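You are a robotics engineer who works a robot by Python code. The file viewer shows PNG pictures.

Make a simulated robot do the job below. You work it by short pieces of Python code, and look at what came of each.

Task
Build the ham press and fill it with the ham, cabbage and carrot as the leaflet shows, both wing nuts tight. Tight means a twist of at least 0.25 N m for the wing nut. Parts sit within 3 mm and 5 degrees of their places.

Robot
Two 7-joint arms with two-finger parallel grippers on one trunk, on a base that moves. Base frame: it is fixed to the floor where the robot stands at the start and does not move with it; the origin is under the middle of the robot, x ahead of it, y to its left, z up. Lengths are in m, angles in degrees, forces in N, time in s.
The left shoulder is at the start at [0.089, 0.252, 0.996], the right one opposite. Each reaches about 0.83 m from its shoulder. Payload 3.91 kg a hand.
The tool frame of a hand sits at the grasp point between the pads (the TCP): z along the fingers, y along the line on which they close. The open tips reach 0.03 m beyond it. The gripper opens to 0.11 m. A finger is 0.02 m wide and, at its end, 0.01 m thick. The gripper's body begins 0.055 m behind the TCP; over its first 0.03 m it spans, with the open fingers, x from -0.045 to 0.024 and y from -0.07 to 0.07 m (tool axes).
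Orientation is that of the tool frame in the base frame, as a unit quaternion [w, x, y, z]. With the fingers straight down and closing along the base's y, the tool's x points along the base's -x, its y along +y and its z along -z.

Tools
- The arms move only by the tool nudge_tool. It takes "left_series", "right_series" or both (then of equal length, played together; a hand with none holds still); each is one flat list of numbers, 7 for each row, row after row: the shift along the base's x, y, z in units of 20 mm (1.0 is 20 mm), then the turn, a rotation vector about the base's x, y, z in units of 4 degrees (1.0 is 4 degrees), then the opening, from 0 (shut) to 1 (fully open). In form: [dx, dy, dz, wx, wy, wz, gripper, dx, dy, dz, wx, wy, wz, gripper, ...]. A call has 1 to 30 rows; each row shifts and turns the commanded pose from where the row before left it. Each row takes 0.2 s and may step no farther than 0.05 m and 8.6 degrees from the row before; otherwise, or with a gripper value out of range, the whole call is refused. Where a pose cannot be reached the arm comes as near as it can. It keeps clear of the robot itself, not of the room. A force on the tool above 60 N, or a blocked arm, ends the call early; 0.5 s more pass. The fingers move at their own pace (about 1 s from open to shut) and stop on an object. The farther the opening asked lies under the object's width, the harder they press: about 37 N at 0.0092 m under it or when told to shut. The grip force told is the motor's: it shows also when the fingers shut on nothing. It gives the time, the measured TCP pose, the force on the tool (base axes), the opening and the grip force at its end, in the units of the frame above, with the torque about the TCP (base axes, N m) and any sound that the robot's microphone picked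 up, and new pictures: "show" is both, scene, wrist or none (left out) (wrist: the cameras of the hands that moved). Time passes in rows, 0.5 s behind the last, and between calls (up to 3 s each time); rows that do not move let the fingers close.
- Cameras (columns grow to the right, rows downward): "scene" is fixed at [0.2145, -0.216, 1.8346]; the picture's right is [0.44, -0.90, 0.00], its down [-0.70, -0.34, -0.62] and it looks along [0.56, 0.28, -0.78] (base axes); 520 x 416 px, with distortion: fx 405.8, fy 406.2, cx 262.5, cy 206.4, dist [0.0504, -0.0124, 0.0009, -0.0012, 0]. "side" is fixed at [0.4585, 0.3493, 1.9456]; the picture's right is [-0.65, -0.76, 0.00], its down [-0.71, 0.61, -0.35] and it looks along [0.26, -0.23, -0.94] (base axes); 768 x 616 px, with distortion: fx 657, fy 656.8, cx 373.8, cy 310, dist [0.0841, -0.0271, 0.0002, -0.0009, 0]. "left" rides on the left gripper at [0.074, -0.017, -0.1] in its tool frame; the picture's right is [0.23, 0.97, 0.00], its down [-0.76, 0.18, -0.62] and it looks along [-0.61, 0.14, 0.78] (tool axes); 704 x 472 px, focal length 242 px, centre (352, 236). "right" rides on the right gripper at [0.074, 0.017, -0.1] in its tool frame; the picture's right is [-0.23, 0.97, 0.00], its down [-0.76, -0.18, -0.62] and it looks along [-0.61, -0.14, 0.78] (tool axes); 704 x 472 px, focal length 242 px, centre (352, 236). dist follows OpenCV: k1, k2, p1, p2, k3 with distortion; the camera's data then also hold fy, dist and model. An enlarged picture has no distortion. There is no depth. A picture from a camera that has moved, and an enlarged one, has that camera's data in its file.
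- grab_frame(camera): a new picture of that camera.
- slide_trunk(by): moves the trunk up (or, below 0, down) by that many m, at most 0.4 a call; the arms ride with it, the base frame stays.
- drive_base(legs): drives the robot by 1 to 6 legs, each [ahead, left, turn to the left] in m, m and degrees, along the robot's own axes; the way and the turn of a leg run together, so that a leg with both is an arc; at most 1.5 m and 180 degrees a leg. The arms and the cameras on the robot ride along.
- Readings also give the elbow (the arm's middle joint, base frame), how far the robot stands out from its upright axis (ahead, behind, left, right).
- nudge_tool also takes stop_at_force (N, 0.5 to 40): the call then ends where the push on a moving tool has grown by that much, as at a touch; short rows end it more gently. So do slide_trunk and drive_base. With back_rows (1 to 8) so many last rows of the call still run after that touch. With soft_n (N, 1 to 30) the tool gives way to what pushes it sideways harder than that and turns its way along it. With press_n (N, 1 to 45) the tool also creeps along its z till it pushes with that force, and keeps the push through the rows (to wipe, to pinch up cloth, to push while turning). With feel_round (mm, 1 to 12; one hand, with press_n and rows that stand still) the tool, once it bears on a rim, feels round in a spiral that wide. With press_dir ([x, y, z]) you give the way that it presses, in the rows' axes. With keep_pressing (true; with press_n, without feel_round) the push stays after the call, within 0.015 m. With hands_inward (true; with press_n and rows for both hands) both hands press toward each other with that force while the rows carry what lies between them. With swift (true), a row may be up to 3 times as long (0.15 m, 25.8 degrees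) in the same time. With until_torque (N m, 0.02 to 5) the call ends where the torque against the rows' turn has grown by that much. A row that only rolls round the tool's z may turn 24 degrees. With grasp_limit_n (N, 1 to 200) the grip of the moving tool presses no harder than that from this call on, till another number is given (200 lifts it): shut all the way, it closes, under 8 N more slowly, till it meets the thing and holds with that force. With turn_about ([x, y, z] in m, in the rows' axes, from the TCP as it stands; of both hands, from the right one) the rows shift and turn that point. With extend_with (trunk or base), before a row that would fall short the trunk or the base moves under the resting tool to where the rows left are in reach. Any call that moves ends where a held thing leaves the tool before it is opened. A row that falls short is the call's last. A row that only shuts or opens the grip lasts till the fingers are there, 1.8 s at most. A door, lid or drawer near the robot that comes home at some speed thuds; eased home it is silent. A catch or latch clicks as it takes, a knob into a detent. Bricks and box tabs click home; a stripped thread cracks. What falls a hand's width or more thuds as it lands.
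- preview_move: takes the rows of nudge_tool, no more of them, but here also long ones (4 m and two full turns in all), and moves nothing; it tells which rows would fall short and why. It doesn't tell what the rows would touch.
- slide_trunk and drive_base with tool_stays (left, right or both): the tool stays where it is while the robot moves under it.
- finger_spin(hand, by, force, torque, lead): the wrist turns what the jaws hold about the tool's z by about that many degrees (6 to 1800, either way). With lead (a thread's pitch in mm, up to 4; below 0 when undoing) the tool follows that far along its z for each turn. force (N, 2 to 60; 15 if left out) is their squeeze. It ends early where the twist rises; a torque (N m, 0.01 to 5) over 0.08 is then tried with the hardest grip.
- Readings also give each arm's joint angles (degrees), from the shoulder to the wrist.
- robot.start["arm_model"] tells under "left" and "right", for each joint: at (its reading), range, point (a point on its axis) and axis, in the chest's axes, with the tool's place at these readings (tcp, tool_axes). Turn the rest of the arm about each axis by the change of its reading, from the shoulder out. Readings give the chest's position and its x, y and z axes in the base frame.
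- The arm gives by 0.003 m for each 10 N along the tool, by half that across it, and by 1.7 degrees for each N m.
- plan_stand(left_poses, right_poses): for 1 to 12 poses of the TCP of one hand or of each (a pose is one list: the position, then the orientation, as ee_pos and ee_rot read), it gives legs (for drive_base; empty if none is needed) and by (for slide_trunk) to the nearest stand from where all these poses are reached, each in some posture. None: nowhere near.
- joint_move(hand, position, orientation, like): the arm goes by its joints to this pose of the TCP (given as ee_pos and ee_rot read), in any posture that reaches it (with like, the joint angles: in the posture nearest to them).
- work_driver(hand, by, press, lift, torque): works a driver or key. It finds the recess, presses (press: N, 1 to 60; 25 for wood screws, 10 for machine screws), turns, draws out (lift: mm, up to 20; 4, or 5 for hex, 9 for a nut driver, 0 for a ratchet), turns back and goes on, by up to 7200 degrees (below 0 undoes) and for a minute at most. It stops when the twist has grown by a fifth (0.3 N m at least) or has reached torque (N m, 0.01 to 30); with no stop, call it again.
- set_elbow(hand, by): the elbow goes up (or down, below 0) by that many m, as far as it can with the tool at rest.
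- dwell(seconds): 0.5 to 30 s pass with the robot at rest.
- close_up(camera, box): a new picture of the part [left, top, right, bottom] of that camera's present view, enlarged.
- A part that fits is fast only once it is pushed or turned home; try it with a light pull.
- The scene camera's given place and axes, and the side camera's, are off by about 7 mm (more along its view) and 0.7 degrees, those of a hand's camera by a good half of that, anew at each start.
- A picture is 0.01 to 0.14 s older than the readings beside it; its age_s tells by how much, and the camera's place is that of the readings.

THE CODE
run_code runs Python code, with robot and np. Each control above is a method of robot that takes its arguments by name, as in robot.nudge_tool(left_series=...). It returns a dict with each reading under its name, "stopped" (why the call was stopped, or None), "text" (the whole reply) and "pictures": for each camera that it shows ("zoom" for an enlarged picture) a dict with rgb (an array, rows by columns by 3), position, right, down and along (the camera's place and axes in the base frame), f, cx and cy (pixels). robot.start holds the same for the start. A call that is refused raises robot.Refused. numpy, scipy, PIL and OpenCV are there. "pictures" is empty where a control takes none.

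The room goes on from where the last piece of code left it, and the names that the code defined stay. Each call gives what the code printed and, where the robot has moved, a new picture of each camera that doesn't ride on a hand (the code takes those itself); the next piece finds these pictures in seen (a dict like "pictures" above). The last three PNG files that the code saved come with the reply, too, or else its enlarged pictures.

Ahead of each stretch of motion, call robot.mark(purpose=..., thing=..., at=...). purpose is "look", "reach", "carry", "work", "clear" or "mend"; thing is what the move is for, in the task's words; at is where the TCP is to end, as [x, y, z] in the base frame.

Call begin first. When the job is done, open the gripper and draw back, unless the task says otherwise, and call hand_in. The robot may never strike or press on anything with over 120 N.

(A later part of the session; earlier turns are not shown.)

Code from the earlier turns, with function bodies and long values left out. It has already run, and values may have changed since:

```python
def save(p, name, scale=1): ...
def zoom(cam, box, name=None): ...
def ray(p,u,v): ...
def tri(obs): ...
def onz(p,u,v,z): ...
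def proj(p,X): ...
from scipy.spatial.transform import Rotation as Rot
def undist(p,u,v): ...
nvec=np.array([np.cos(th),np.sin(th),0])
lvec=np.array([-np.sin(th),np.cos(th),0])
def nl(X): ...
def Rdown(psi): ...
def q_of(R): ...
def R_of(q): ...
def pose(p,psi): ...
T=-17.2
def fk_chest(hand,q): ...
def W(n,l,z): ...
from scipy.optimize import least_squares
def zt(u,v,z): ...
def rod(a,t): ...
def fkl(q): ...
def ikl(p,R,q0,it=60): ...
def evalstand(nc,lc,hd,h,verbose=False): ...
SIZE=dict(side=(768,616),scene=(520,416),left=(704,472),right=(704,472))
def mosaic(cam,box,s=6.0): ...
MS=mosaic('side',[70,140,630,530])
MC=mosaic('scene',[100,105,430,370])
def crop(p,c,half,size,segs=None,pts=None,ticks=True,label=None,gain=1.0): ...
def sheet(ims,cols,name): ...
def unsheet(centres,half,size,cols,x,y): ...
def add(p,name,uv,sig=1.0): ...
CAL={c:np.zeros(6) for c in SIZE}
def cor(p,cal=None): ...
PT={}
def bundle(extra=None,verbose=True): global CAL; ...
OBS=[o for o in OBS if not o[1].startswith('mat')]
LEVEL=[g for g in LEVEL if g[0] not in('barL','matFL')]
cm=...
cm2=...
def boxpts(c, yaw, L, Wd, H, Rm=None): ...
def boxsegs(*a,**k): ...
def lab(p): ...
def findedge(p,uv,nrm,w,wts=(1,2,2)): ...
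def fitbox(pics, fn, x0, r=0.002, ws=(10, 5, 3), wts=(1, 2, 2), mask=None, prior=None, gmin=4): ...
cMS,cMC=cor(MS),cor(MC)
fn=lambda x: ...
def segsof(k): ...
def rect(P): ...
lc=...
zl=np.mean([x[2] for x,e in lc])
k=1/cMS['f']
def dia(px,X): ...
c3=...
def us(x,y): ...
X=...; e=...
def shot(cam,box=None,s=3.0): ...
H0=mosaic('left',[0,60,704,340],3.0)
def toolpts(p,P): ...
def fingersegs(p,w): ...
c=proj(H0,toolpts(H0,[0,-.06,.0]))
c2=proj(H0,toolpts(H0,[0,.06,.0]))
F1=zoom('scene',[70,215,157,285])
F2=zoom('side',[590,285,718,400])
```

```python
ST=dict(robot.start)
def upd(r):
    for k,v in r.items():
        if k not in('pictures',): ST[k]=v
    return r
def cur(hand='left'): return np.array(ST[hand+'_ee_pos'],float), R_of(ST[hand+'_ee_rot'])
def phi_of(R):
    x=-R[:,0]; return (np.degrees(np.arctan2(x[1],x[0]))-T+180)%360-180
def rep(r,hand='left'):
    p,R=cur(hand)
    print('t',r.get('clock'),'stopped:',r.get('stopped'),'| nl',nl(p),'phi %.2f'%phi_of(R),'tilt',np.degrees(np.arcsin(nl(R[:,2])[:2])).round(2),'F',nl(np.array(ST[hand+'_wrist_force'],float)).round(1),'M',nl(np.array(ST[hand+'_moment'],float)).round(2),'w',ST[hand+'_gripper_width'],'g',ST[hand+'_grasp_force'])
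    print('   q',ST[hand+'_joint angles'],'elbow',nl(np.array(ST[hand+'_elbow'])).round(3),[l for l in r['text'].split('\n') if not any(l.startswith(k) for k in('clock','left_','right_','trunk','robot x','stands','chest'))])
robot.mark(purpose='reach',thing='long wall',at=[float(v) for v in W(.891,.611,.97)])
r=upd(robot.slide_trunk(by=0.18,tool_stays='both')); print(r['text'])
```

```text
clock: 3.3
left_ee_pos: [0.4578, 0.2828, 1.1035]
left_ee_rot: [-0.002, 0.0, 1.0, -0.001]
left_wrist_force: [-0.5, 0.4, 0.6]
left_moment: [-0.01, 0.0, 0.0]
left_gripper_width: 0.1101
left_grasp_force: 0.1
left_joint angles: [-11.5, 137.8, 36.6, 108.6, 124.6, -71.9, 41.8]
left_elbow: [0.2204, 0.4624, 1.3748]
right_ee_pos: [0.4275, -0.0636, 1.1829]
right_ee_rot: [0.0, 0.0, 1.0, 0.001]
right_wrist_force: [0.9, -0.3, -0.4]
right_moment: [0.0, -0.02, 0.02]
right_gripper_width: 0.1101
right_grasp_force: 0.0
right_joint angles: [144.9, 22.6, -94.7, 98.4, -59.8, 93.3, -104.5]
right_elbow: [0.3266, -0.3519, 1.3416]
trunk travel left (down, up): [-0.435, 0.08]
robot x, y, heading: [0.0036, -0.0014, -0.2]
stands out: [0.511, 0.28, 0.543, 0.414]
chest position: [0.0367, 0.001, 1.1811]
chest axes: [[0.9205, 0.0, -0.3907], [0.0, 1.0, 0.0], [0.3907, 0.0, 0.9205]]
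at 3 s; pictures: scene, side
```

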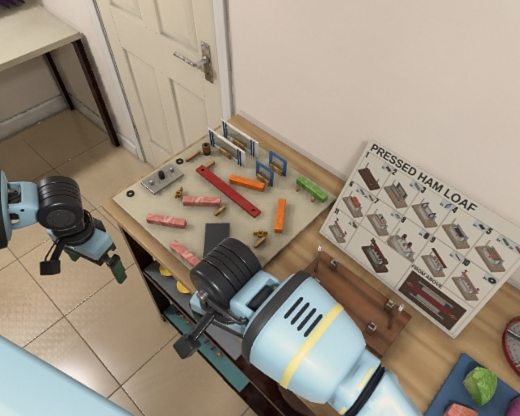

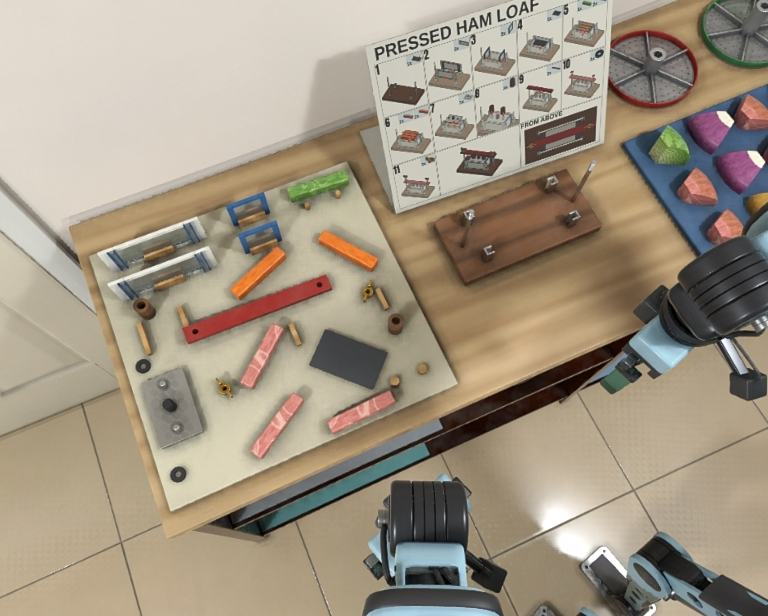

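```python
def Rphi(phi): return Rdown(T+phi)
def rotz(a): return Rot.from_euler('z',a,degrees=True).as_matrix()
SH=np.array([0.0367-0.0036+0.02*0.9205,0.2525,0])
def stand_from_shoulder(ns,ls,hd):
    c=W(ns,ls,0)-rotz(hd+T)@SH; return c,hd+T
def preview_at(stand,poses,hand='left'):
    c,h=stand; x,y,h0=ST['robot x, y, heading']; M=rotz(h0-h); p,R=cur(hand); rows=[]
    for n,l,z,ph in poses:
        p2=M@(W(n,l,z)-c)+np.array([x,y,0]); R2=M@Rphi(ph)
        rv=Rot.from_matrix(R2@R.T).as_rotvec(degrees=True)
        rows+=list((p2-p)/0.02)+list(rv/4)+[0.5]; p,R=p2,R2
    return robot.preview_move(**{hand+'_series':[float(v) for v in rows]})['text']
def ik_at(stand,poses):
    c,h=stand; Rb=rotz(h); Cp=c+Rb@np.array([0.0331,0.001,1.1811]); Cr=Rb@Rot.from_euler('y',23,degrees=True).as_matrix(); q=np.array(ST['left_joint angles'])
    for n,l,z,ph in poses:
        q,err,pts=ikl(Cr.T@(W(n,l,z)-Cp),Cr.T@Rphi(ph),q,80); print((n,l,z,ph),q.round(0),round(err,4),'elbow',nl(Cr@pts[3]+Cp).round(2))
SA=stand_from_shoulder(.44,.33,-45); print(SA,nl(SA[0]))
pa=[(.8,.4,1.08,20),(.891,.611,.97,90),(.891,.611,1.06,90),(.8,.3,1.12,0),(.708,.01,1.08,-90),(.708,.01,.98,-90),(.8,.3,1.08,-90),(.951,.611,1.03,-90),(.951,.611,.97,-90),(.784,.01,1.06,-90),(.951,.44,.97,-90),(.746,-.054,1.06,0)]
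print(preview_at(SA,pa[:6])); print(preview_at(SA,pa[6:])); ik_at(SA,pa)
SB=stand_from_shoulder(.39,.12,-25); print(SB,nl(SB[0]))
pb=[(.746,.075,1.05,0),(.665,.41,1.0,-135),(.665,.41,.92,-135),(.746,.05,1.07,-90),(.697,.512,.93,-48),(.58,.53,.93,-58),(.545,.40,.93,-87),(.545,.40,1.03,-87),(.959,.307,.93,-94),(.959,.307,1.0,-94),(.72,.01,1.07,-90),(.746,.01,.955,-90)]
print(preview_at(SB,pb)); ik_at(SB,pb)
SCs=stand_from_shoulder(.37,.30,-30); print(SCs,nl(SCs[0]))
pc=[(.676,.674,.94,0),(.746,.01,1.08,-90),(.851,.663,.94,-45),(.851,.663,1.0,-45),(.657,.29,.94,-90),(.657,.29,1.05,-90),(.746,-.1,1.09,-90),(.762,.697,.92,-30),(.573,.697,.92,0),(.746,-.1,1.04,0),(.746,.12,1.04,0)]
print(preview_at(SCs,pc)); ik_at(SCs,pc)
```

```text
(array([0.2705, 0.1129, 0.    ]), -62.2) [0.225  0.1879 0.    ]
every row is in reach
every row is in reach
(0.8, 0.4, 1.08, 20) [ 69. 123. -48. 119. 111. -83.  68.] 0.0 elbow [0.57 0.61 1.3 ]
(0.891, 0.611, 0.97, 90) [ 80. 116. -80.  79. 108. -73.  97.] 0.0 elbow [0.59 0.62 1.24]
(0.891, 0.611, 1.06, 90) [ 73. 120. -65.  78. 111. -84.  96.] 0.0 elbow [0.58 0.62 1.27]
(0.8, 0.3, 1.12, 0) [ 44. 118. -15. 117. 117. -85.  62.] 0.0 elbow [0.63 0.56 1.32]
(0.708, 0.01, 1.08, -90) [-34. 137.  65. 107. 112. -82.  13.] 0.0 elbow [0.75 0.31 1.3 ]
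(0.708, 0.01, 0.98, -90) [-43. 138.  58. 110. 103. -70.  16.] 0.0 elbow [0.76 0.3  1.27]
(0.8, 0.3, 1.08, -90) [ -28.   85.   71.  120.   97. -109.  -19.] 0.0 elbow [0.68 0.56 1.16]
(0.951, 0.611, 1.03, -90) [ -34.   78.   80.   60.   73. -105.  -89.] 0.0 elbow [0.65 0.59 1.15]
(0.951, 0.611, 0.97, -90) [-31.  75.  68.  61.  76. -97. -88.] 0.0 elbow [0.64 0.59 1.13]
(0.784, 0.01, 1.06, -90) [-37. 137.  60.  95. 111. -81.  -1.] 0.0 elbow [0.75 0.31 1.29]
(0.951, 0.44, 0.97, -90) [-24.  82.  52.  82.  84. -94. -60.] 0.0 elbow [0.67 0.57 1.14]
(0.746, -0.054, 1.06, 0) [-44. 146.  69.  90. 109. -83.  96.] 0.0 elbow [0.75 0.25 1.28]
(array([ 0.2003, -0.1531,  0.    ]), -42.2) [ 0.2366 -0.0871  0.    ]
every row is in reach
(0.746, 0.075, 1.05, 0) [ -6. 116.  29. 122. 109. -76.  67.] 0.0 elbow [0.6  0.34 1.3 ]
(0.665, 0.41, 1.0, -135) [ -48.   54.   85.  114.   84. -105. -122.] 0.0 elbow [0.37 0.45 1.12]
(0.665, 0.41, 0.92, -135) [ -42.   51.   70.  113.   76.  -96. -124.] 0.0 elbow [0.36 0.44 1.09]
(0.746, 0.05, 1.07, -90) [-13. 118.  41. 120. 110. -81. -19.] 0.0 elbow [0.62 0.33 1.3 ]
(0.697, 0.512, 0.93, -48) [-39.  58.  73.  89.  75. -96. -55.] 0.0 elbow [0.4  0.44 1.09]
(0.58, 0.53, 0.93, -58) [-46.  40.  82. 101.  75. -98. -72.] 0.0 elbow [0.29 0.43 1.08]
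(0.545, 0.4, 0.93, -87) [-48.  30.  78. 130.  76. -99. -81.] 0.0 elbow [0.24 0.4  1.08]
(0.545, 0.4, 1.03, -87) [ -56.   35.   98.  131.   93. -107.  -77.] 0.0 elbow [0.25 0.42 1.13]
(0.959, 0.307, 0.93, -94) [-46. 118.  35.  52. 122. -69. -89.] 0.0 elbow [0.66 0.31 1.21]
(0.959, 0.307, 1.0, -94) [-36. 117.  37.  53. 117. -78. -88.] 0.0 elbow [0.65 0.31 1.24]
(0.72, 0.01, 1.07, -90) [-17. 123.  47. 123. 112. -78. -11.] 0.0 elbow [0.63 0.3  1.31]
(0.746, 0.01, 0.955, -90) [-32. 126.  40. 120.  99. -64. -10.] 0.0 elbow [0.67 0.28 1.28]
(array([0.2219, 0.0434, 0.    ]), -47.2) [0.1991 0.1071 0.    ]
Traceback (most recent call last):
  File "code25", line 26, in <module>
    print(preview_at(SCs,pc)); ik_at(SCs,pc)
          ~~~~~~~~~~^^^^^^^^
  File "code25", line 13, in preview_at
    return robot.preview_move(**{hand+'_series':[float(v) for v in rows]})['text']
           ~~~~~~~~~~~~~~~~~~^^^^^^^^^^^^^^^^^^^^^^^^^^^^^^^^^^^^^^^^^^^^^
Refused: row 10 goes too far
at 3 s; pictures: scene, side
```

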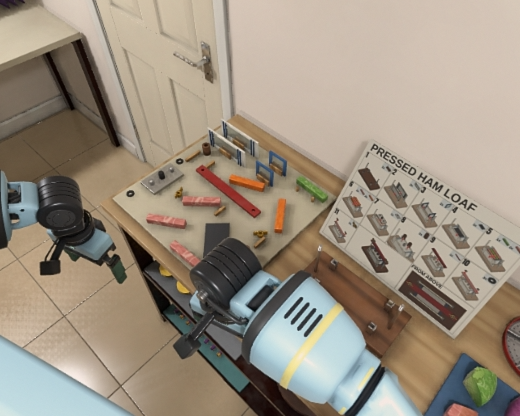

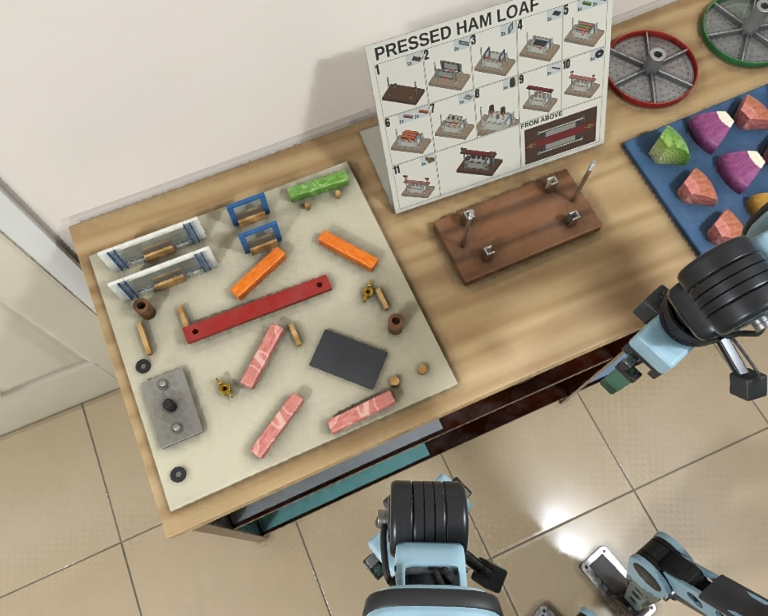

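```python
def leg_to(stand):
    c,h=stand; x,y,h0=ST['robot x, y, heading']; d=rotz(-h0)@(c-np.array([x,y,0])); a=np.radians(h-h0)
    k=1 if abs(a)<1e-6 else (a/2)/np.sin(a/2); v=k*(rotz(-np.degrees(a)/2)@d)
    return [float(v[0]),float(v[1]),float(h-h0)]
lg=leg_to(SA); print(lg)
r=upd(robot.drive_base(legs=[lg])); print(r['text']); rep(r)
```

```text
[0.17763216673695317, 0.247994369723773, -62.0]
clock: 6.6
left_ee_pos: [0.7233, -0.1706, 1.1042]
left_ee_rot: [0.0, 0.523, 0.853, 0.0]
left_wrist_force: [-0.4, 0.3, -0.1]
left_moment: [0.03, 0.0, 0.0]
left_gripper_width: 0.1101
left_grasp_force: 0.0
left_joint angles: [-11.4, 137.8, 36.7, 108.6, 124.6, -71.9, 41.8]
left_elbow: [0.774, 0.1253, 1.373]
right_ee_pos: [0.4017, -0.299, 1.1843]
right_ee_rot: [0.002, 0.524, 0.852, 0.001]
right_wrist_force: [0.2, 0.2, 0.1]
right_moment: [-0.02, 0.0, 0.02]
right_gripper_width: 0.1101
right_grasp_force: 0.1
right_joint angles: [145.0, 22.7, -94.7, 98.4, -59.8, 93.3, -104.5]
right_elbow: [0.0968, -0.3399, 1.3406]
trunk travel left (down, up): [-0.433, 0.081]
robot x, y, heading: [0.2639, 0.1093, -63.2]
stands out: [0.51, 0.28, 0.543, 0.414]
chest position: [0.2807, 0.0782, 1.1802]
chest axes: [[0.4166, -0.8211, -0.3901], [0.8918, 0.4524, 0.0001], [0.1764, -0.3479, 0.9208]]
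t 6.6 stopped: None | nl [0.7414 0.0509 1.1042] phi -45.83 tilt [0. 0.] F [-0.5  0.2 -0.1] M [0.03 0.01 0.  ] w 0.1101 g 0.0
   q [-11.4, 137.8, 36.7, 108.6, 124.6, -71.9, 41.8] elbow [0.702 0.349 1.373] []
at 7 s; pictures: scene, side
```

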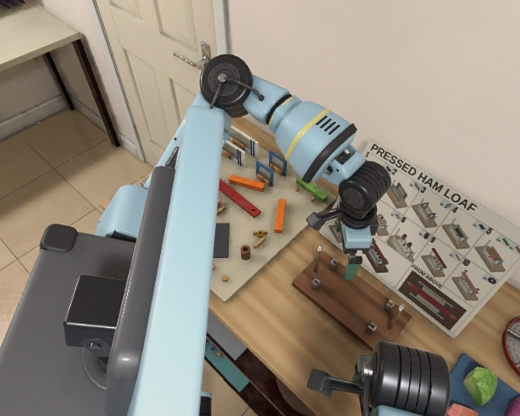

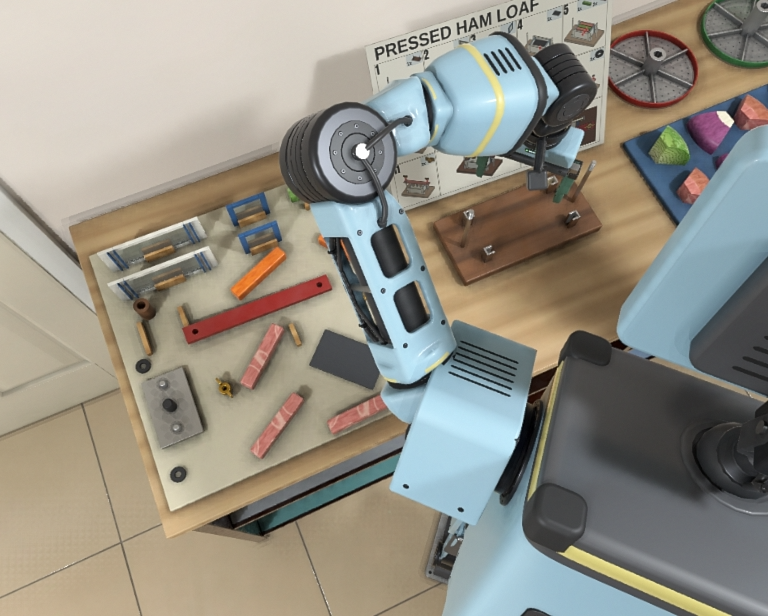

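```python
def hshot(box=(0,0,704,330),s=4.0):
    p=mosaic('left',list(box),s); p['tcp']=cur(); p['w']=ST['left_gripper_width']; return p
H1=hshot()
sheet([crop(H1,(H1['rgb'].shape[1]/2,H1['rgb'].shape[0]/2),(H1['rgb'].shape[1]/2,H1['rgb'].shape[0]/2),1400,pts=[PT[n] for n in PT if (PT[n]-H1['position'])@H1['along']>0.05])],1,'a.png')
for p in (H0,H1):
    t,R=p['tcp']; print(R.T@(p['position']-t),R.T@p['right'],R.T@p['down'],R.T@p['along'])
MS1=mosaic('side',[490,100,610,216]); MC1=mosaic('scene',[305,215,392,285])
```

```text
[ 0.0731 -0.0178 -0.1003] [ 0.2286  0.9735 -0.0025] [-0.7595  0.1767 -0.6261] [-0.609   0.145   0.7798]
[ 0.0731 -0.0162 -0.1004] [ 0.2274  0.9738 -0.0009] [-0.7624  0.1775 -0.6223] [-0.6058  0.1421  0.7828]
at 7 s; pictures: a.png
```

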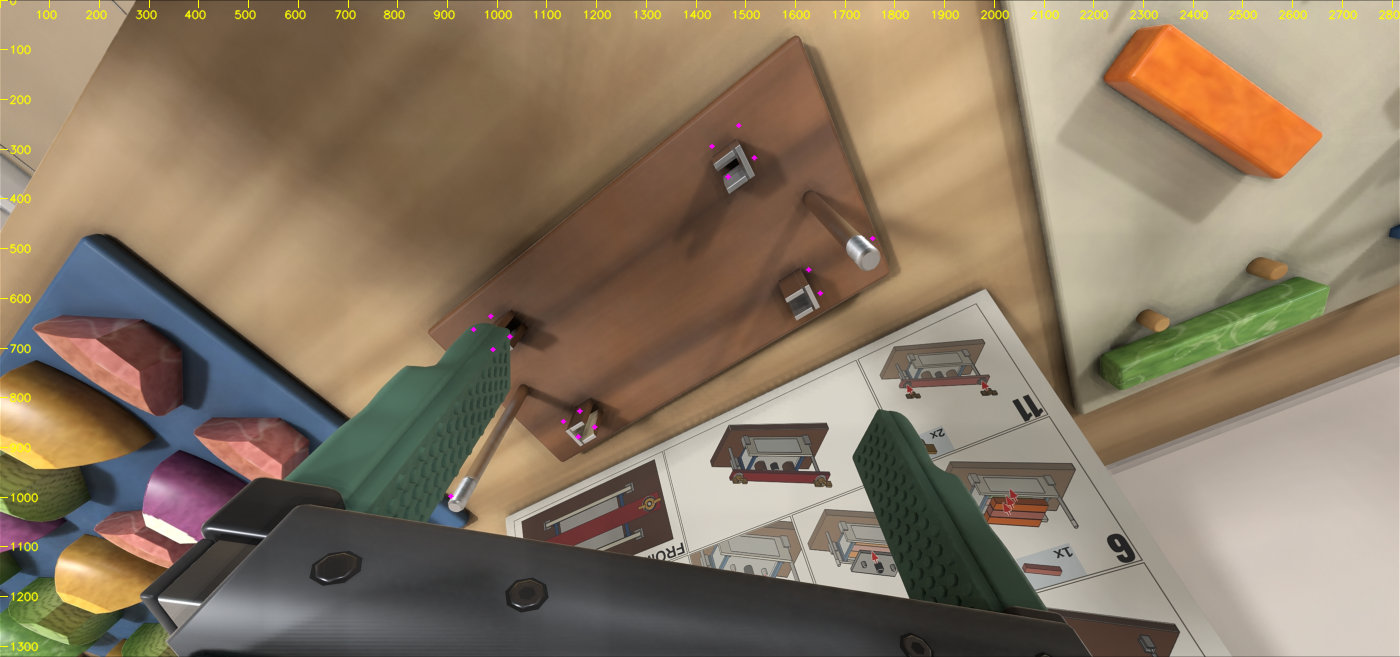

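```python
ch=[(1473,345),(1612,600),(1170,862),(1747,515),(915,1010),(2545,540),(2320,645),(1980,590)]
sheet([crop(H1,c,50,350,gain=1.2) for c in ch],4,'a.png')
cp=[(1405,385),(1588,315),(1940,435),(1928,1442),(2095,1372)]
sheet([crop(MS,c,50,300,gain=1.2) for c in cp]+[crop(MC,c,30,300,gain=1.2) for c in [(1182,497),(1273,560),(1318,768)]],5,'b.png')
```

```text
at 7 s; pictures: a.png, b.png
```

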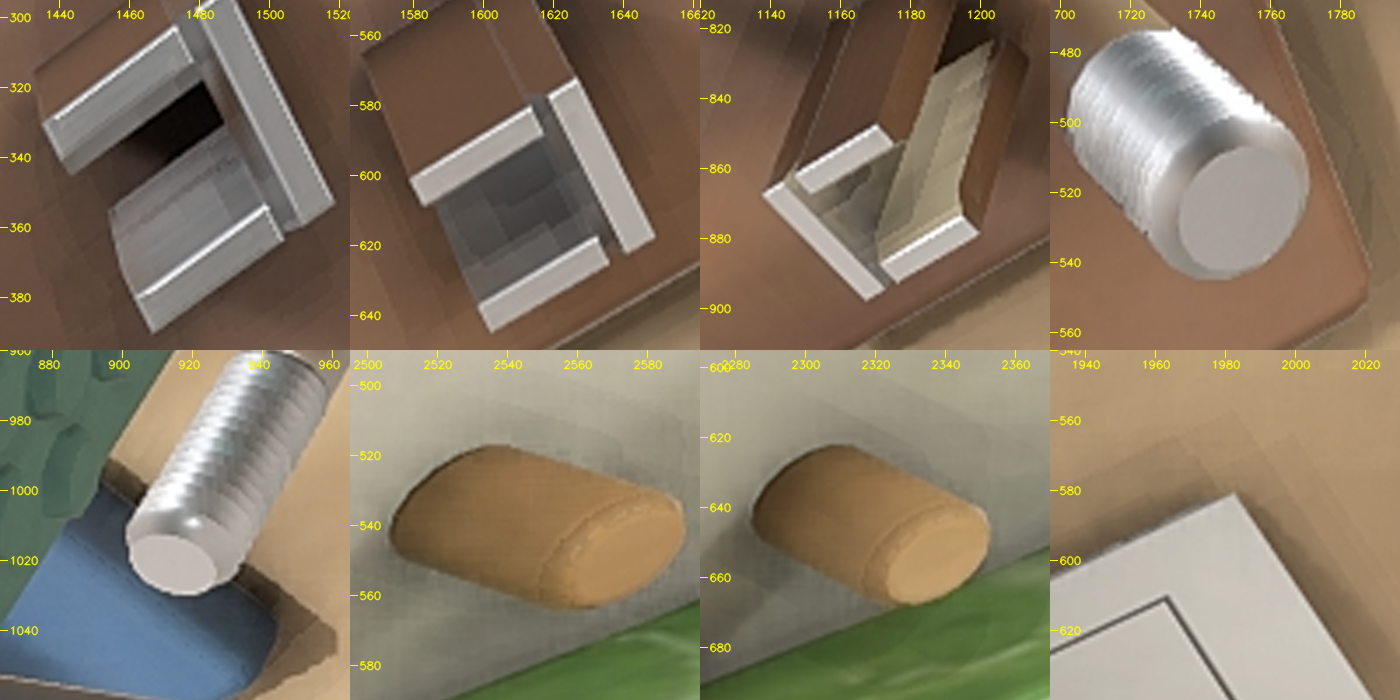

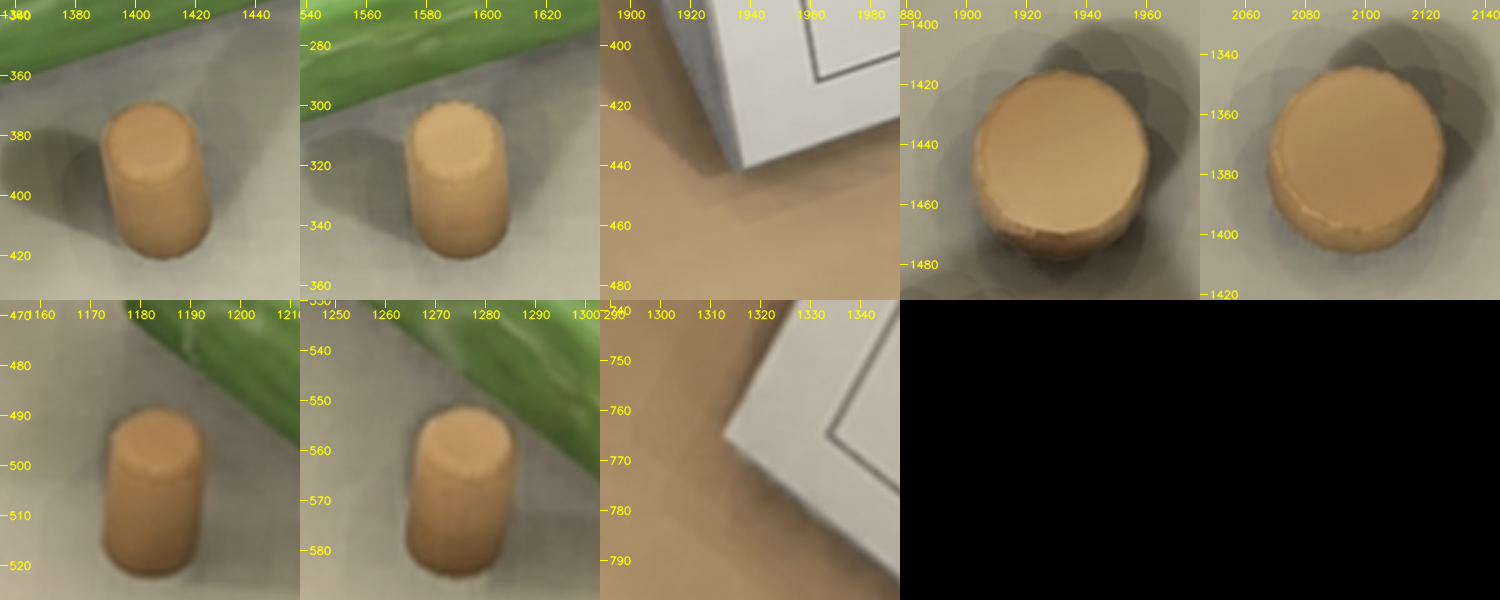

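```python
for n,a in [('NLnt',(41,124)),('NLft',(153,333)),('NLfo',(335,203)),('FLno',(577,77)),('FLfo',(655,237)),('FRno',(762,192)),('FRfo',(867,302)),('FRft',(980,233)),('FRnt',(877,124)),('rodL',(1238,206)),('rodR',(173,565)),('peg1',(622,555)),('peg2',(936,556)),('leaf',(1167,597))]:
    add(H1,n,unsheet(ch,50,350,4,*a),1.0)
for n,a in [('peg1',(152,140)),('peg2',(454,139)),('leaf',(819,81))]: add(MS,n,unsheet(cp,50,300,5,*a))
for n,a in [('peg1',(156,441)),('peg2',(466,440)),('leaf',(827,435))]: add(MC,n,unsheet([None]*5+[(1182,497),(1273,560),(1318,768)],30,300,5,*a),0.8)
sd=bundle()
for n in ['NLnt','FRfo','rodL','rodR','nwLf','nwLn','nwRf','nwRn','w2']: print(n,nl(PT[n]),(sd[n]*1e3).round(1))
# state: n,l,z,phi,tilt about n,tilt about l,opening (m)
def R_state(s): return Rot.from_rotvec(np.radians(s[4])*nvec+np.radians(s[5])*lvec).as_matrix()@Rphi(s[3])
def state_of(p,R,w,near=0):
    zt_=-R[:,2]; ax=np.cross([0,0,1],zt_); sn=np.linalg.norm(ax); rv=ax/sn*np.arcsin(min(1,sn)) if sn>1e-9 else np.zeros(3)
    ph=phi_of(Rot.from_rotvec(-rv).as_matrix()@R); ph=near+(ph-near+180)%360-180
    return np.r_[nl(p),ph,np.degrees(rv@nvec),np.degrees(rv@lvec),w]
CMD=state_of(*cur(),0.11); CMD[4:6]=0
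def wp(base,**k):
    s=np.array(base,float); 
    for i,n in enumerate(['n','l','z','phi','tn','tl','w']):
        if n in k: s[i]=k[n]
        if 'd'+n in k: s[i]+=k['d'+n]
    return s
def plan(ways,smooth=2.0,start=None):
    s=np.array(CMD if start is None else start); S=[s]; tt=[0.]
    for k in ways:
        k=dict(k); v=k.pop('v',0.045); om=k.pop('om',8.2); tmin=k.pop('t',0.01); e=wp(S[-1],**k); d=e-S[-1]
        tt.append(tt[-1]+max(np.linalg.norm(d[:3])/v,np.linalg.norm(d[3:6])/om,tmin)); S.append(e)
    S=np.array(S); tt=np.array(tt); N=int(np.ceil(tt[-1]+smooth-1e-6)); tt*= (N-smooth)/tt[-1]
    out=[s]
    for i in range(1,N+1):
        ts=i-smooth*(np.arange(40)+.5)/40
        out.append(np.array([np.interp(ts,tt,S[:,j]).mean() for j in range(7)]))
    out[-1]=S[-1]; return np.array(out)
def rows_of(P):
    rows=[]
    for a,b in zip(P[:-1],P[1:]):
        dp=W(*(b[:3]-a[:3])); rv=Rot.from_matrix(R_state(b)@R_state(a).T).as_rotvec(degrees=True)
        rows+=[float(v) for v in list(dp/0.02)+list(rv/4)+[np.clip(b[6]/0.11,0,1)]]
    return rows
def pv(ways,**k):
    P=plan(ways,**k); print(len(P)-1,'rows;',robot.preview_move(left_series=rows_of(P))['text']); return P
LOG=[]
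def run(P,**kw):
    global CMD
    r=upd(robot.nudge_tool(left_series=rows_of(P),**kw)); m=state_of(*cur(),P[-1][6],P[-1][3])
    if r.get('stopped'): CMD=m
    else: CMD=P[-1].copy()
    rep(r); print('   rows',len(P)-1,'meas-cmd mm',((m-P[-1])[:3]*1e3).round(1),'deg',(m-P[-1])[3:6].round(2)); LOG.append((P[-1].copy(),m)); return r
def go(ways,smooth=2.0,check=True,**kw):
    P=plan(ways,smooth)
    if check:
        t=robot.preview_move(left_series=rows_of(P))['text']
        if 'every row is in reach' not in t: raise RuntimeError(t)
    return run(P,**kw)
def mark(purpose,thing,n,l,z): robot.mark(purpose=purpose,thing=thing,at=[float(v) for v in W(n,l,z)])
print(CMD)
P=pv([dict(n=.79,l=.3,z=1.11,phi=15,w=.07),dict(n=.885,l=.60,z=1.06,phi=90,w=.034),dict(n=.885,l=.61,z=1.02,v=.025)])
```

```text
side t mm [ 0.14 -3.19 -1.3 ] r deg [ 0.414 -0.087  0.139] sd [3.2 3.2 6.4] [0.16 0.13 0.2 ]
scene t mm [ 1.04 -0.09 -1.3 ] r deg [-0.086  0.081 -0.086] sd [3.2 2.9 5.9] [0.14 0.17 0.18]
left t mm [ 0.04 -1.24 -0.85] r deg [ 0.072 -0.023 -0.05 ] sd [2.3 2.4 4.4] [0.17 0.17 0.19]
right t mm [0. 0. 0.] r deg [ 0.  0. -0.] sd [2.8 2.8 5. ] [0.28 0.28 0.28]
side 44 rms 0.18 []
scene 44 rms 0.2 []
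left 14 rms 0.21 []
pose adj [[ 0.   -0.01 -0.    0.01 -0.   -0.  ]]
NLnt [0.7049 0.083  0.9333] [3.1 3.  5.4]
FRfo [ 0.7964 -0.0818  0.9332] [3.4 4.  5.4]
rodL [0.7504 0.1181 1.0246] [3.2 2.9 4.8]
rodR [ 0.7509 -0.1025  1.0246] [3.1 4.  4.8]
nwLf [0.8998 0.6946 0.9557] [5.5 4.7 5.5]
nwLn [0.8945 0.6945 0.9557] [5.5 4.7 5.5]
nwRf [0.9002 0.5241 0.9557] [5.  3.8 5.5]
nwRn [0.8946 0.5243 0.9557] [5.  3.8 5.5]
w2 [0.5782 0.6965 0.8935] [4.  5.1 5.9]
[  0.7414   0.0509   1.1042 -45.8274   0.       0.       0.11  ]
21 rows; every row is in reach
at 7 s; pictures: scene, side
```

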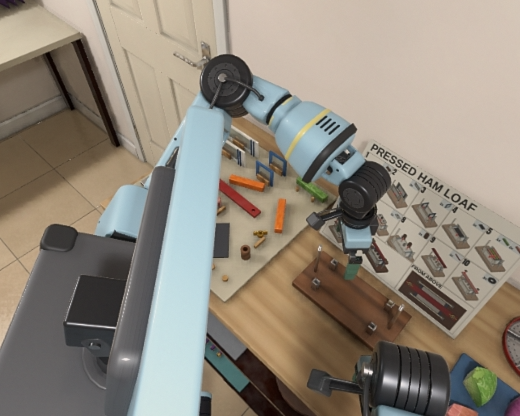

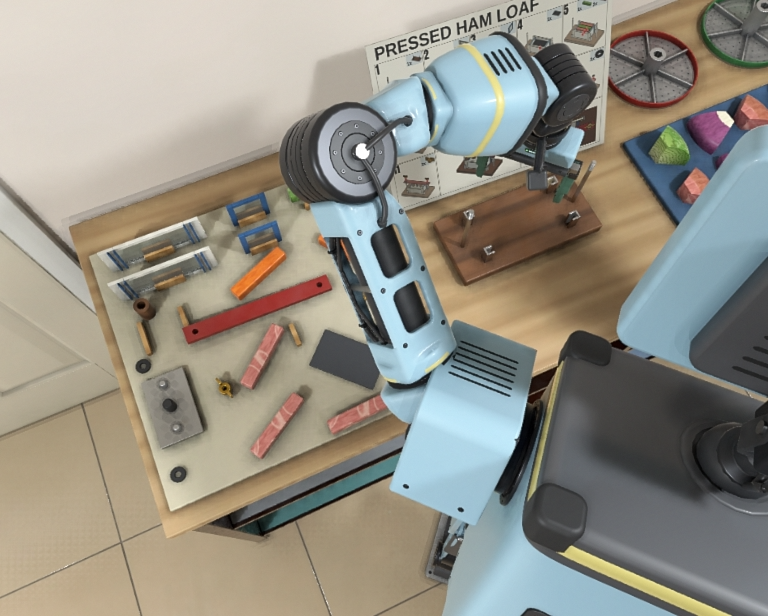

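```python
mark('reach','long wall',.897,.609,.968)
r=go([dict(n=.79,l=.3,z=1.11,phi=15,w=.07),dict(n=.893,l=.60,z=1.06,phi=90,w=.03),dict(n=.897,l=.609,z=1.02,v=.025)])
H2=hshot()
def full(p,name,**k):
    h,w=p['rgb'].shape[:2]; sheet([crop(p,(w/2,h/2),(w/2,h/2),1400,**k)],1,name)
def vis(p,names=None,m=30):
    q=cor(p); h,w=p['rgb'].shape[:2]; o=[]
    for n in (names or PT):
        if (PT[n]-q['position'])@q['along']>0.03:
            u,v=proj(q,PT[n])
            if m<u<w-m and m<v<h-m: o.append(n)
    return o
full(cor(H2),'a.png',pts=[PT[n] for n in vis(H2)]); print(vis(H2))
t,R=H2['tcp']; print(R.T@(H2['position']-t),R.T@H2['right'],R.T@H2['along'])
```

```text
t 11.3 stopped: None | nl [0.8988 0.6065 1.0209] phi 89.95 tilt [ 0.25 -0.04] F [ 0.   0.6 -0.1] M [ 0.01 -0.06 -0.02] w 0.03 g 0.1
   q [65.5, 119.3, -70.4, 75.4, 117.7, -73.8, 92.0] elbow [0.6  0.59 1.28] ["left joints allow a turn about the tool's z of: [260.0, -100.0]"]
   rows 21 meas-cmd mm [ 1.8 -2.5  0.9] deg [-0.05 -0.04 -0.25]
['barL', 'fwLf', 'fwLn', 'fwsL', 'fwsR', 'nut1', 'nwLf', 'nwLn', 'nwRf', 'nwRn', 'nwsL', 'pinF', 'pinN', 'sp1', 'w1', 'w2']
[ 0.0732 -0.0177 -0.0993] [ 0.2266  0.974  -0.002 ] [-0.6059  0.1427  0.7826]
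at 11 s; pictures: scene, side, a.png
```

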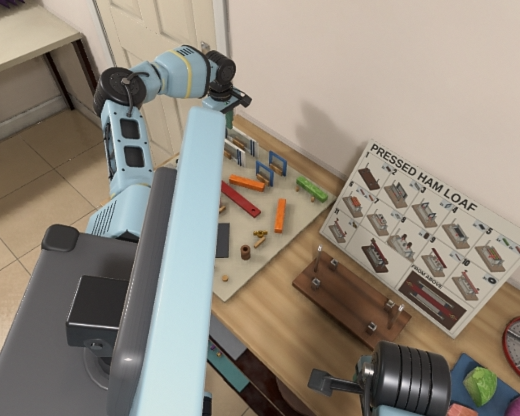

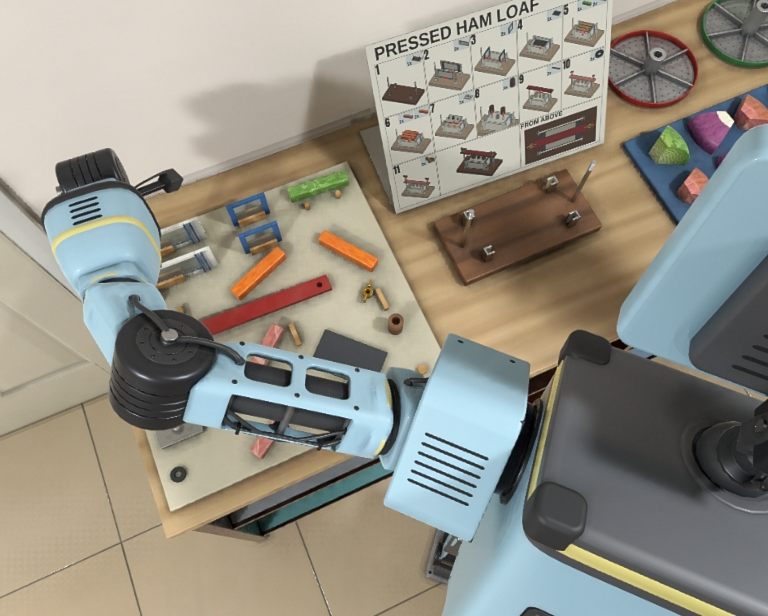

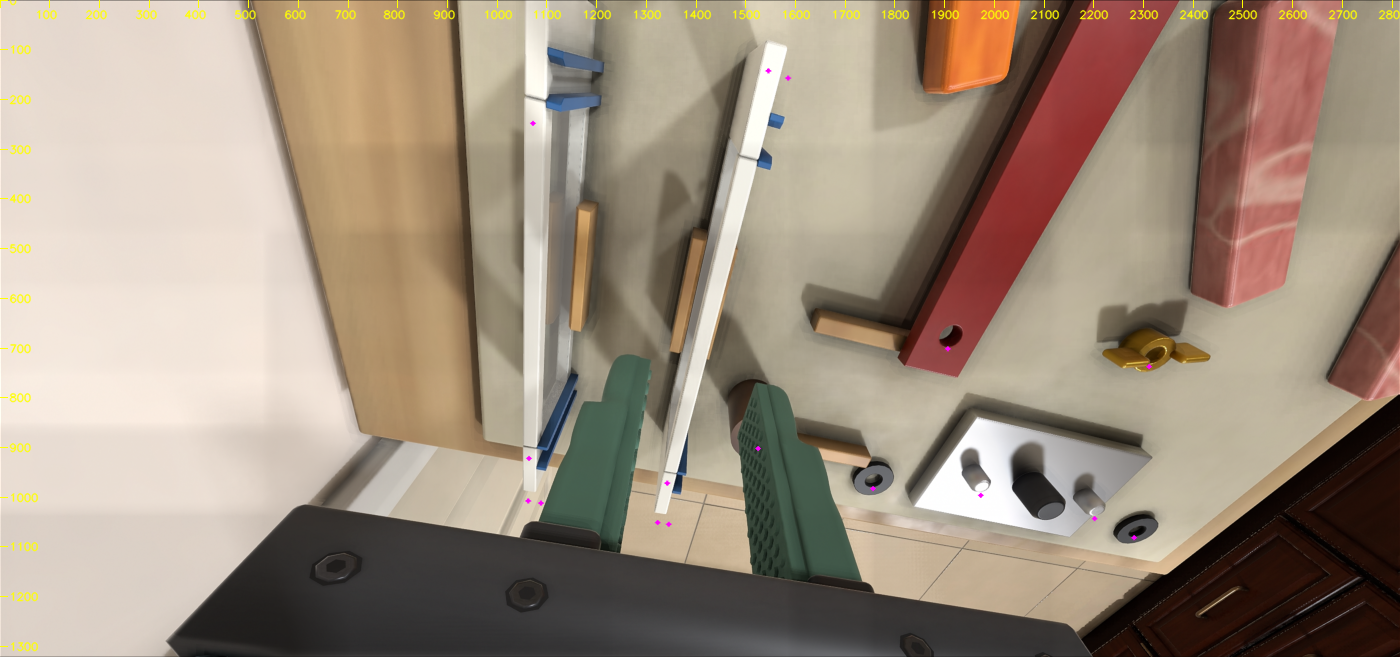

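```python
ch2=[(1562,100),(1330,1020),(1066,975),(1075,197),(1066,900),(1350,945),(1912,675),(2315,712),(1756,965),(2285,1063),(1975,975),(2200,1015)]
sheet([crop(H2,c,50,350,gain=1.2) for c in ch2],4,'a.png')
def fk_world(st=ST):
    p,R,pts,axs=fkl(st['left_joint angles']); Cp=np.array(st['chest position']); Cr=np.array(st['chest axes']).T
    return Cr@p+Cp,Cr@R
p,R=fk_world(); print(state_of(p,R,0,90)); print(ST['chest position'],ST['robot x, y, heading'])
```

```text
[ 0.8982  0.6086  1.02   89.9734 -0.0716 -0.1213  0.    ]
[0.2809, 0.0781, 1.1807] [0.2642, 0.1092, -63.2]
at 11 s; pictures: a.png
```

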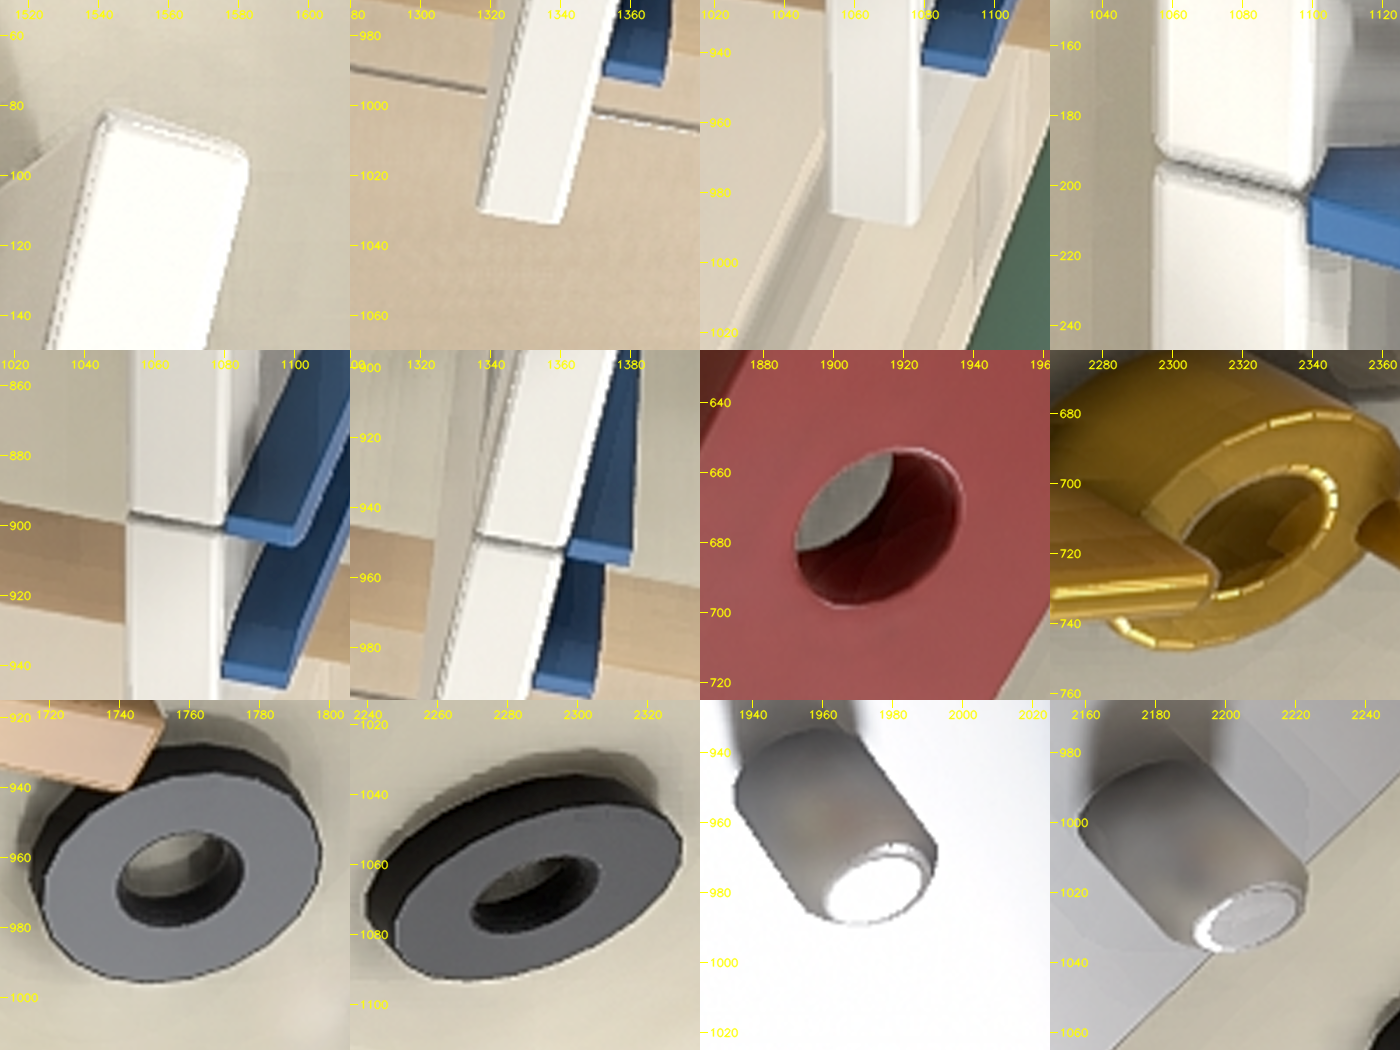

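```python
for n,a in [('nwRf',(103,107)),('nwRn',(252,151)),('nwLf',(478,212)),('nwLn',(559,225)),('fwLf',(829,212)),('fwLn',(916,227)),('fwsR',(1159,158)),('fwsL',(129,516)),('nwsL',(477,538)),('barL',(879,526)),('nut1',(1255,532)),('w1',(180,878)),('w2',(537,896)),('pinF',(873,888)),('pinN',(1250,918))]:
    add(H2,n,unsheet(ch2,50,350,4,*a),1.2)
import inspect
PSIG=np.array([.0006]*3+[np.radians(.1)]*3)
def bundle(extra=None,verbose=True):
    global CAL
    names=sorted({o[1] for o in OBS}); names=[n for n in names if sum(o[1]==n for o in OBS)>=2]; ix={n:i for i,n in enumerate(names)}
    obs=[o for o in OBS if o[1] in ix]; pics=[]
    for o in obs:
        if not any(o[0] is p for p in pics): pics.append(o[0])
    grp=[[o for o in obs if o[0] is p] for p in pics]
    hp=[i for i,p in enumerate(pics) if p['cam'] in ('left','right')]
    X0=np.array([PT[n] if n in PT else tri([(cor(o[0]),o[2],o[3]) for o in obs if o[1]==n])[0] for n in names])
    cams=list(SIZE); nh=len(hp)
    def unpack(x): return {c:x[6*i:6*i+6] for i,c in enumerate(cams)}, x[24:24+6*nh].reshape(-1,6), x[24+6*nh:].reshape(-1,3)
    def res(x,det=False):
        cal,dp,X=unpack(x); r=[]; d=[]
        for i,(p,g) in enumerate(zip(pics,grp)):
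            c=dict(cal)
            if i in hp: c[p['cam']]=c[p['cam']]+dp[hp.index(i)]
            e=proj(cor(p,c),X[[ix[o[1]] for o in g]])-np.array([[o[2],o[3]] for o in g])
            d.append(e); r.append((e/np.array([o[4] for o in g])[:,None]).ravel()*1.5)
        if det: return d
        for c in cams:
            k=1 if c in('side','scene') else 0.55
            r.append(cal[c][:3]/(k*np.array([.005,.005,.009]))); r.append(cal[c][3:]/(k*np.radians(0.5)))
        r.append((dp/PSIG).ravel())
        for g in LEVEL:
            z=np.array([X[ix[n],2] for n in g if n in ix])
            if len(z)>1: r.append((z-z.mean())/0.0002)
        if extra: r.append(extra(cal,{n:X[i] for n,i in ix.items()}))
        return np.concatenate(r)
    x0=np.r_[np.concatenate([CAL[c] for c in cams]),np.zeros(6*nh),X0.ravel()]
    s=least_squares(res,x0,x_scale=0.001,loss='soft_l1',f_scale=2.0)
    cal,dp,X=unpack(s.x); CAL={c:v.copy() for c,v in cal.items()}
    for j,i in enumerate(hp): pics[i]['dp']=dp[j].copy()
    PT.update({n:X[i] for n,i in ix.items()})
    cov=np.linalg.inv(s.jac.T@s.jac); sd=np.sqrt(np.diag(cov))
    if verbose:
        for i,c in enumerate(cams[:3]): print(c,'t mm',(CAL[c][:3]*1e3).round(2),'r deg',np.degrees(CAL[c][3:]).round(3),'sd',(sd[6*i:6*i+3]*1e3).round(1),np.degrees(sd[6*i+3:6*i+6]).round(2))
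        for p,g,e in zip(pics,grp,res(s.x,True)):
            print(p['cam'],len(g),'rms',np.sqrt((e**2).mean()).round(2),[(o[1],ee.round(1).tolist()) for o,ee in zip(g,e) if np.abs(ee).max()>1.5*o[4]])
        if nh: print('pose adj',np.c_[dp[:,:3]*1e3,np.degrees(dp[:,3:])].round(2))
    return {n:sd[24+6*nh+3*i:24+6*nh+3*i+3] for n,i in ix.items()}
sd=bundle()
for n in ['NLnt','FRfo','rodL','rodR','nwLf','nwLn','nwRf','nwRn','w2']: print(n,nl(PT[n]),(sd[n]*1e3).round(1))
def corp(p):
    c=dict(CAL); c[p['cam']]=c[p['cam']]+p.get('dp',0); return cor(p,c)
MB=np.array([[.2274,.9738,0],[-.7608,.1777,-.6242],[-.6079,.1420,.7813]]).T; U_,_,V_=np.linalg.svd(MB); MB=U_@V_; MP=np.array([.0735,-.0172,-.1000])
def tool_from_cam(p,cal=None):
    B=np.array([p['right'],p['down'],p['along']]).T; U_,_,V_=np.linalg.svd(B); B=U_@V_
    c=np.zeros(6) if cal is None else cal
    Bm=MB@Rot.from_rotvec(c[3:]).as_matrix(); Pm=MP+MB@c[:3]; R=B@Bm.T
    return np.array(p['position'])-R@Pm,R
for p in (H0,H1,H2): print(state_of(*tool_from_cam(p),0),state_of(*p['tcp'],0))
q=corp(H2); q['tcp']=tool_from_cam(q,CAL['left']); print(state_of(*q['tcp'],0))
sheet([crop(q,(1400,900),(400,300),1200,segs=fingersegs(q,.03))],1,'a.png')
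```

```text
side t mm [ 0.51 -5.54  1.35] r deg [ 0.419 -0.042  0.215] sd [1.7 2.1 4.8] [0.09 0.09 0.18]
scene t mm [2.7  0.27 0.15] r deg [-0.104  0.164 -0.032] sd [2.5 2.5 5. ] [0.06 0.13 0.16]
left t mm [-0.56  0.12  1.7 ] r deg [ 0.02  -0.104 -0.027] sd [1.5 1.9 2.8] [0.11 0.14 0.16]
side 44 rms 0.24 []
scene 44 rms 0.2 []
left 14 rms 0.2 []
left 15 rms 0.23 []
pose adj [[-0.03 -0.05 -0.01  0.03  0.    0.03]
 [ 0.01  0.06  0.04 -0.02 -0.02 -0.03]]
NLnt [0.7068 0.0808 0.9324] [1.1 1.6 3.9]
FRfo [ 0.798  -0.084   0.9323] [1.6 2.6 3.9]
rodL [0.7523 0.1159 1.0237] [1.  1.5 3.6]
rodR [ 0.7524 -0.1046  1.0237] [1.7 2.6 3.6]
nwLf [0.9026 0.6917 0.9544] [1.9 1.8 3.8]
nwLn [0.8972 0.6916 0.9544] [1.9 1.8 3.8]
nwRf [0.9027 0.5214 0.9544] [1.4 1.1 3.8]
nwRn [0.897  0.5214 0.9545] [1.4 1.1 3.8]
w2 [0.5811 0.6942 0.8923] [1.3 2.1 4. ]
[ 0.3543  0.4053  1.1049 17.2684  0.0462  0.0329  0.    ] [ 0.3538  0.4053  1.1044 17.2    -0.1434  0.0756  0.    ]
[  0.7422   0.0515   1.1044 -45.8311   0.1169   0.0933   0.    ] [  0.7414   0.0509   1.1042 -45.8274   0.       0.       0.    ]
[ 0.8993  0.6065  1.02   89.9052 -0.1939 -0.1669  0.    ] [ 0.8988  0.6065  1.0209 89.9541 -0.0439 -0.2525  0.    ]
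[ 0.8993  0.6066  1.02   89.9194 -0.1636 -0.1921  0.    ]
at 11 s; pictures: a.png
```

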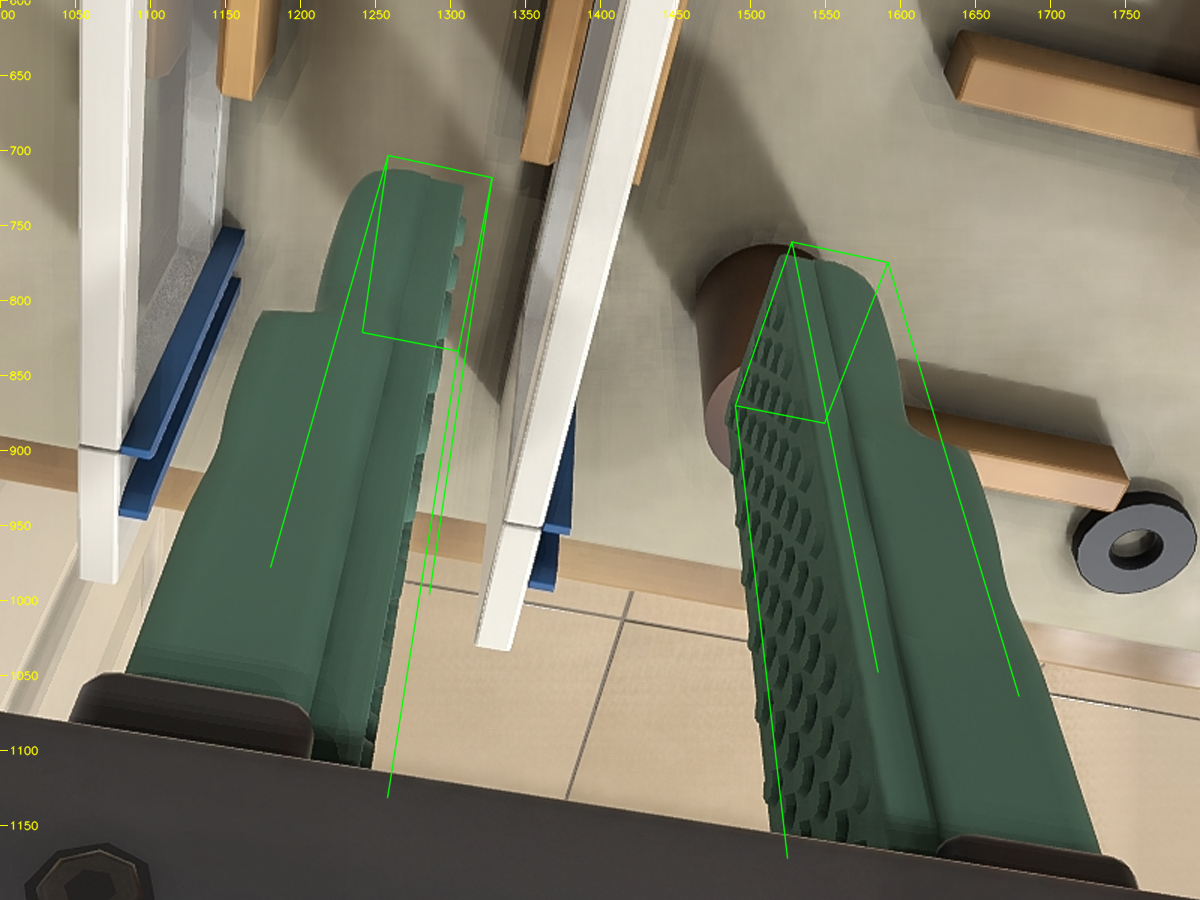

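```python
cf=[(1000,680),(1760,860),(1285,745),(1530,805)]
sheet([crop(H1,cf[0],70,560,gain=1.5),crop(H1,cf[1],70,560,gain=1.5),crop(H2,cf[2],70,560,gain=1.5),crop(H2,cf[3],70,560,gain=1.5)],2,'a.png')
```

```text
at 11 s; pictures: a.png
```

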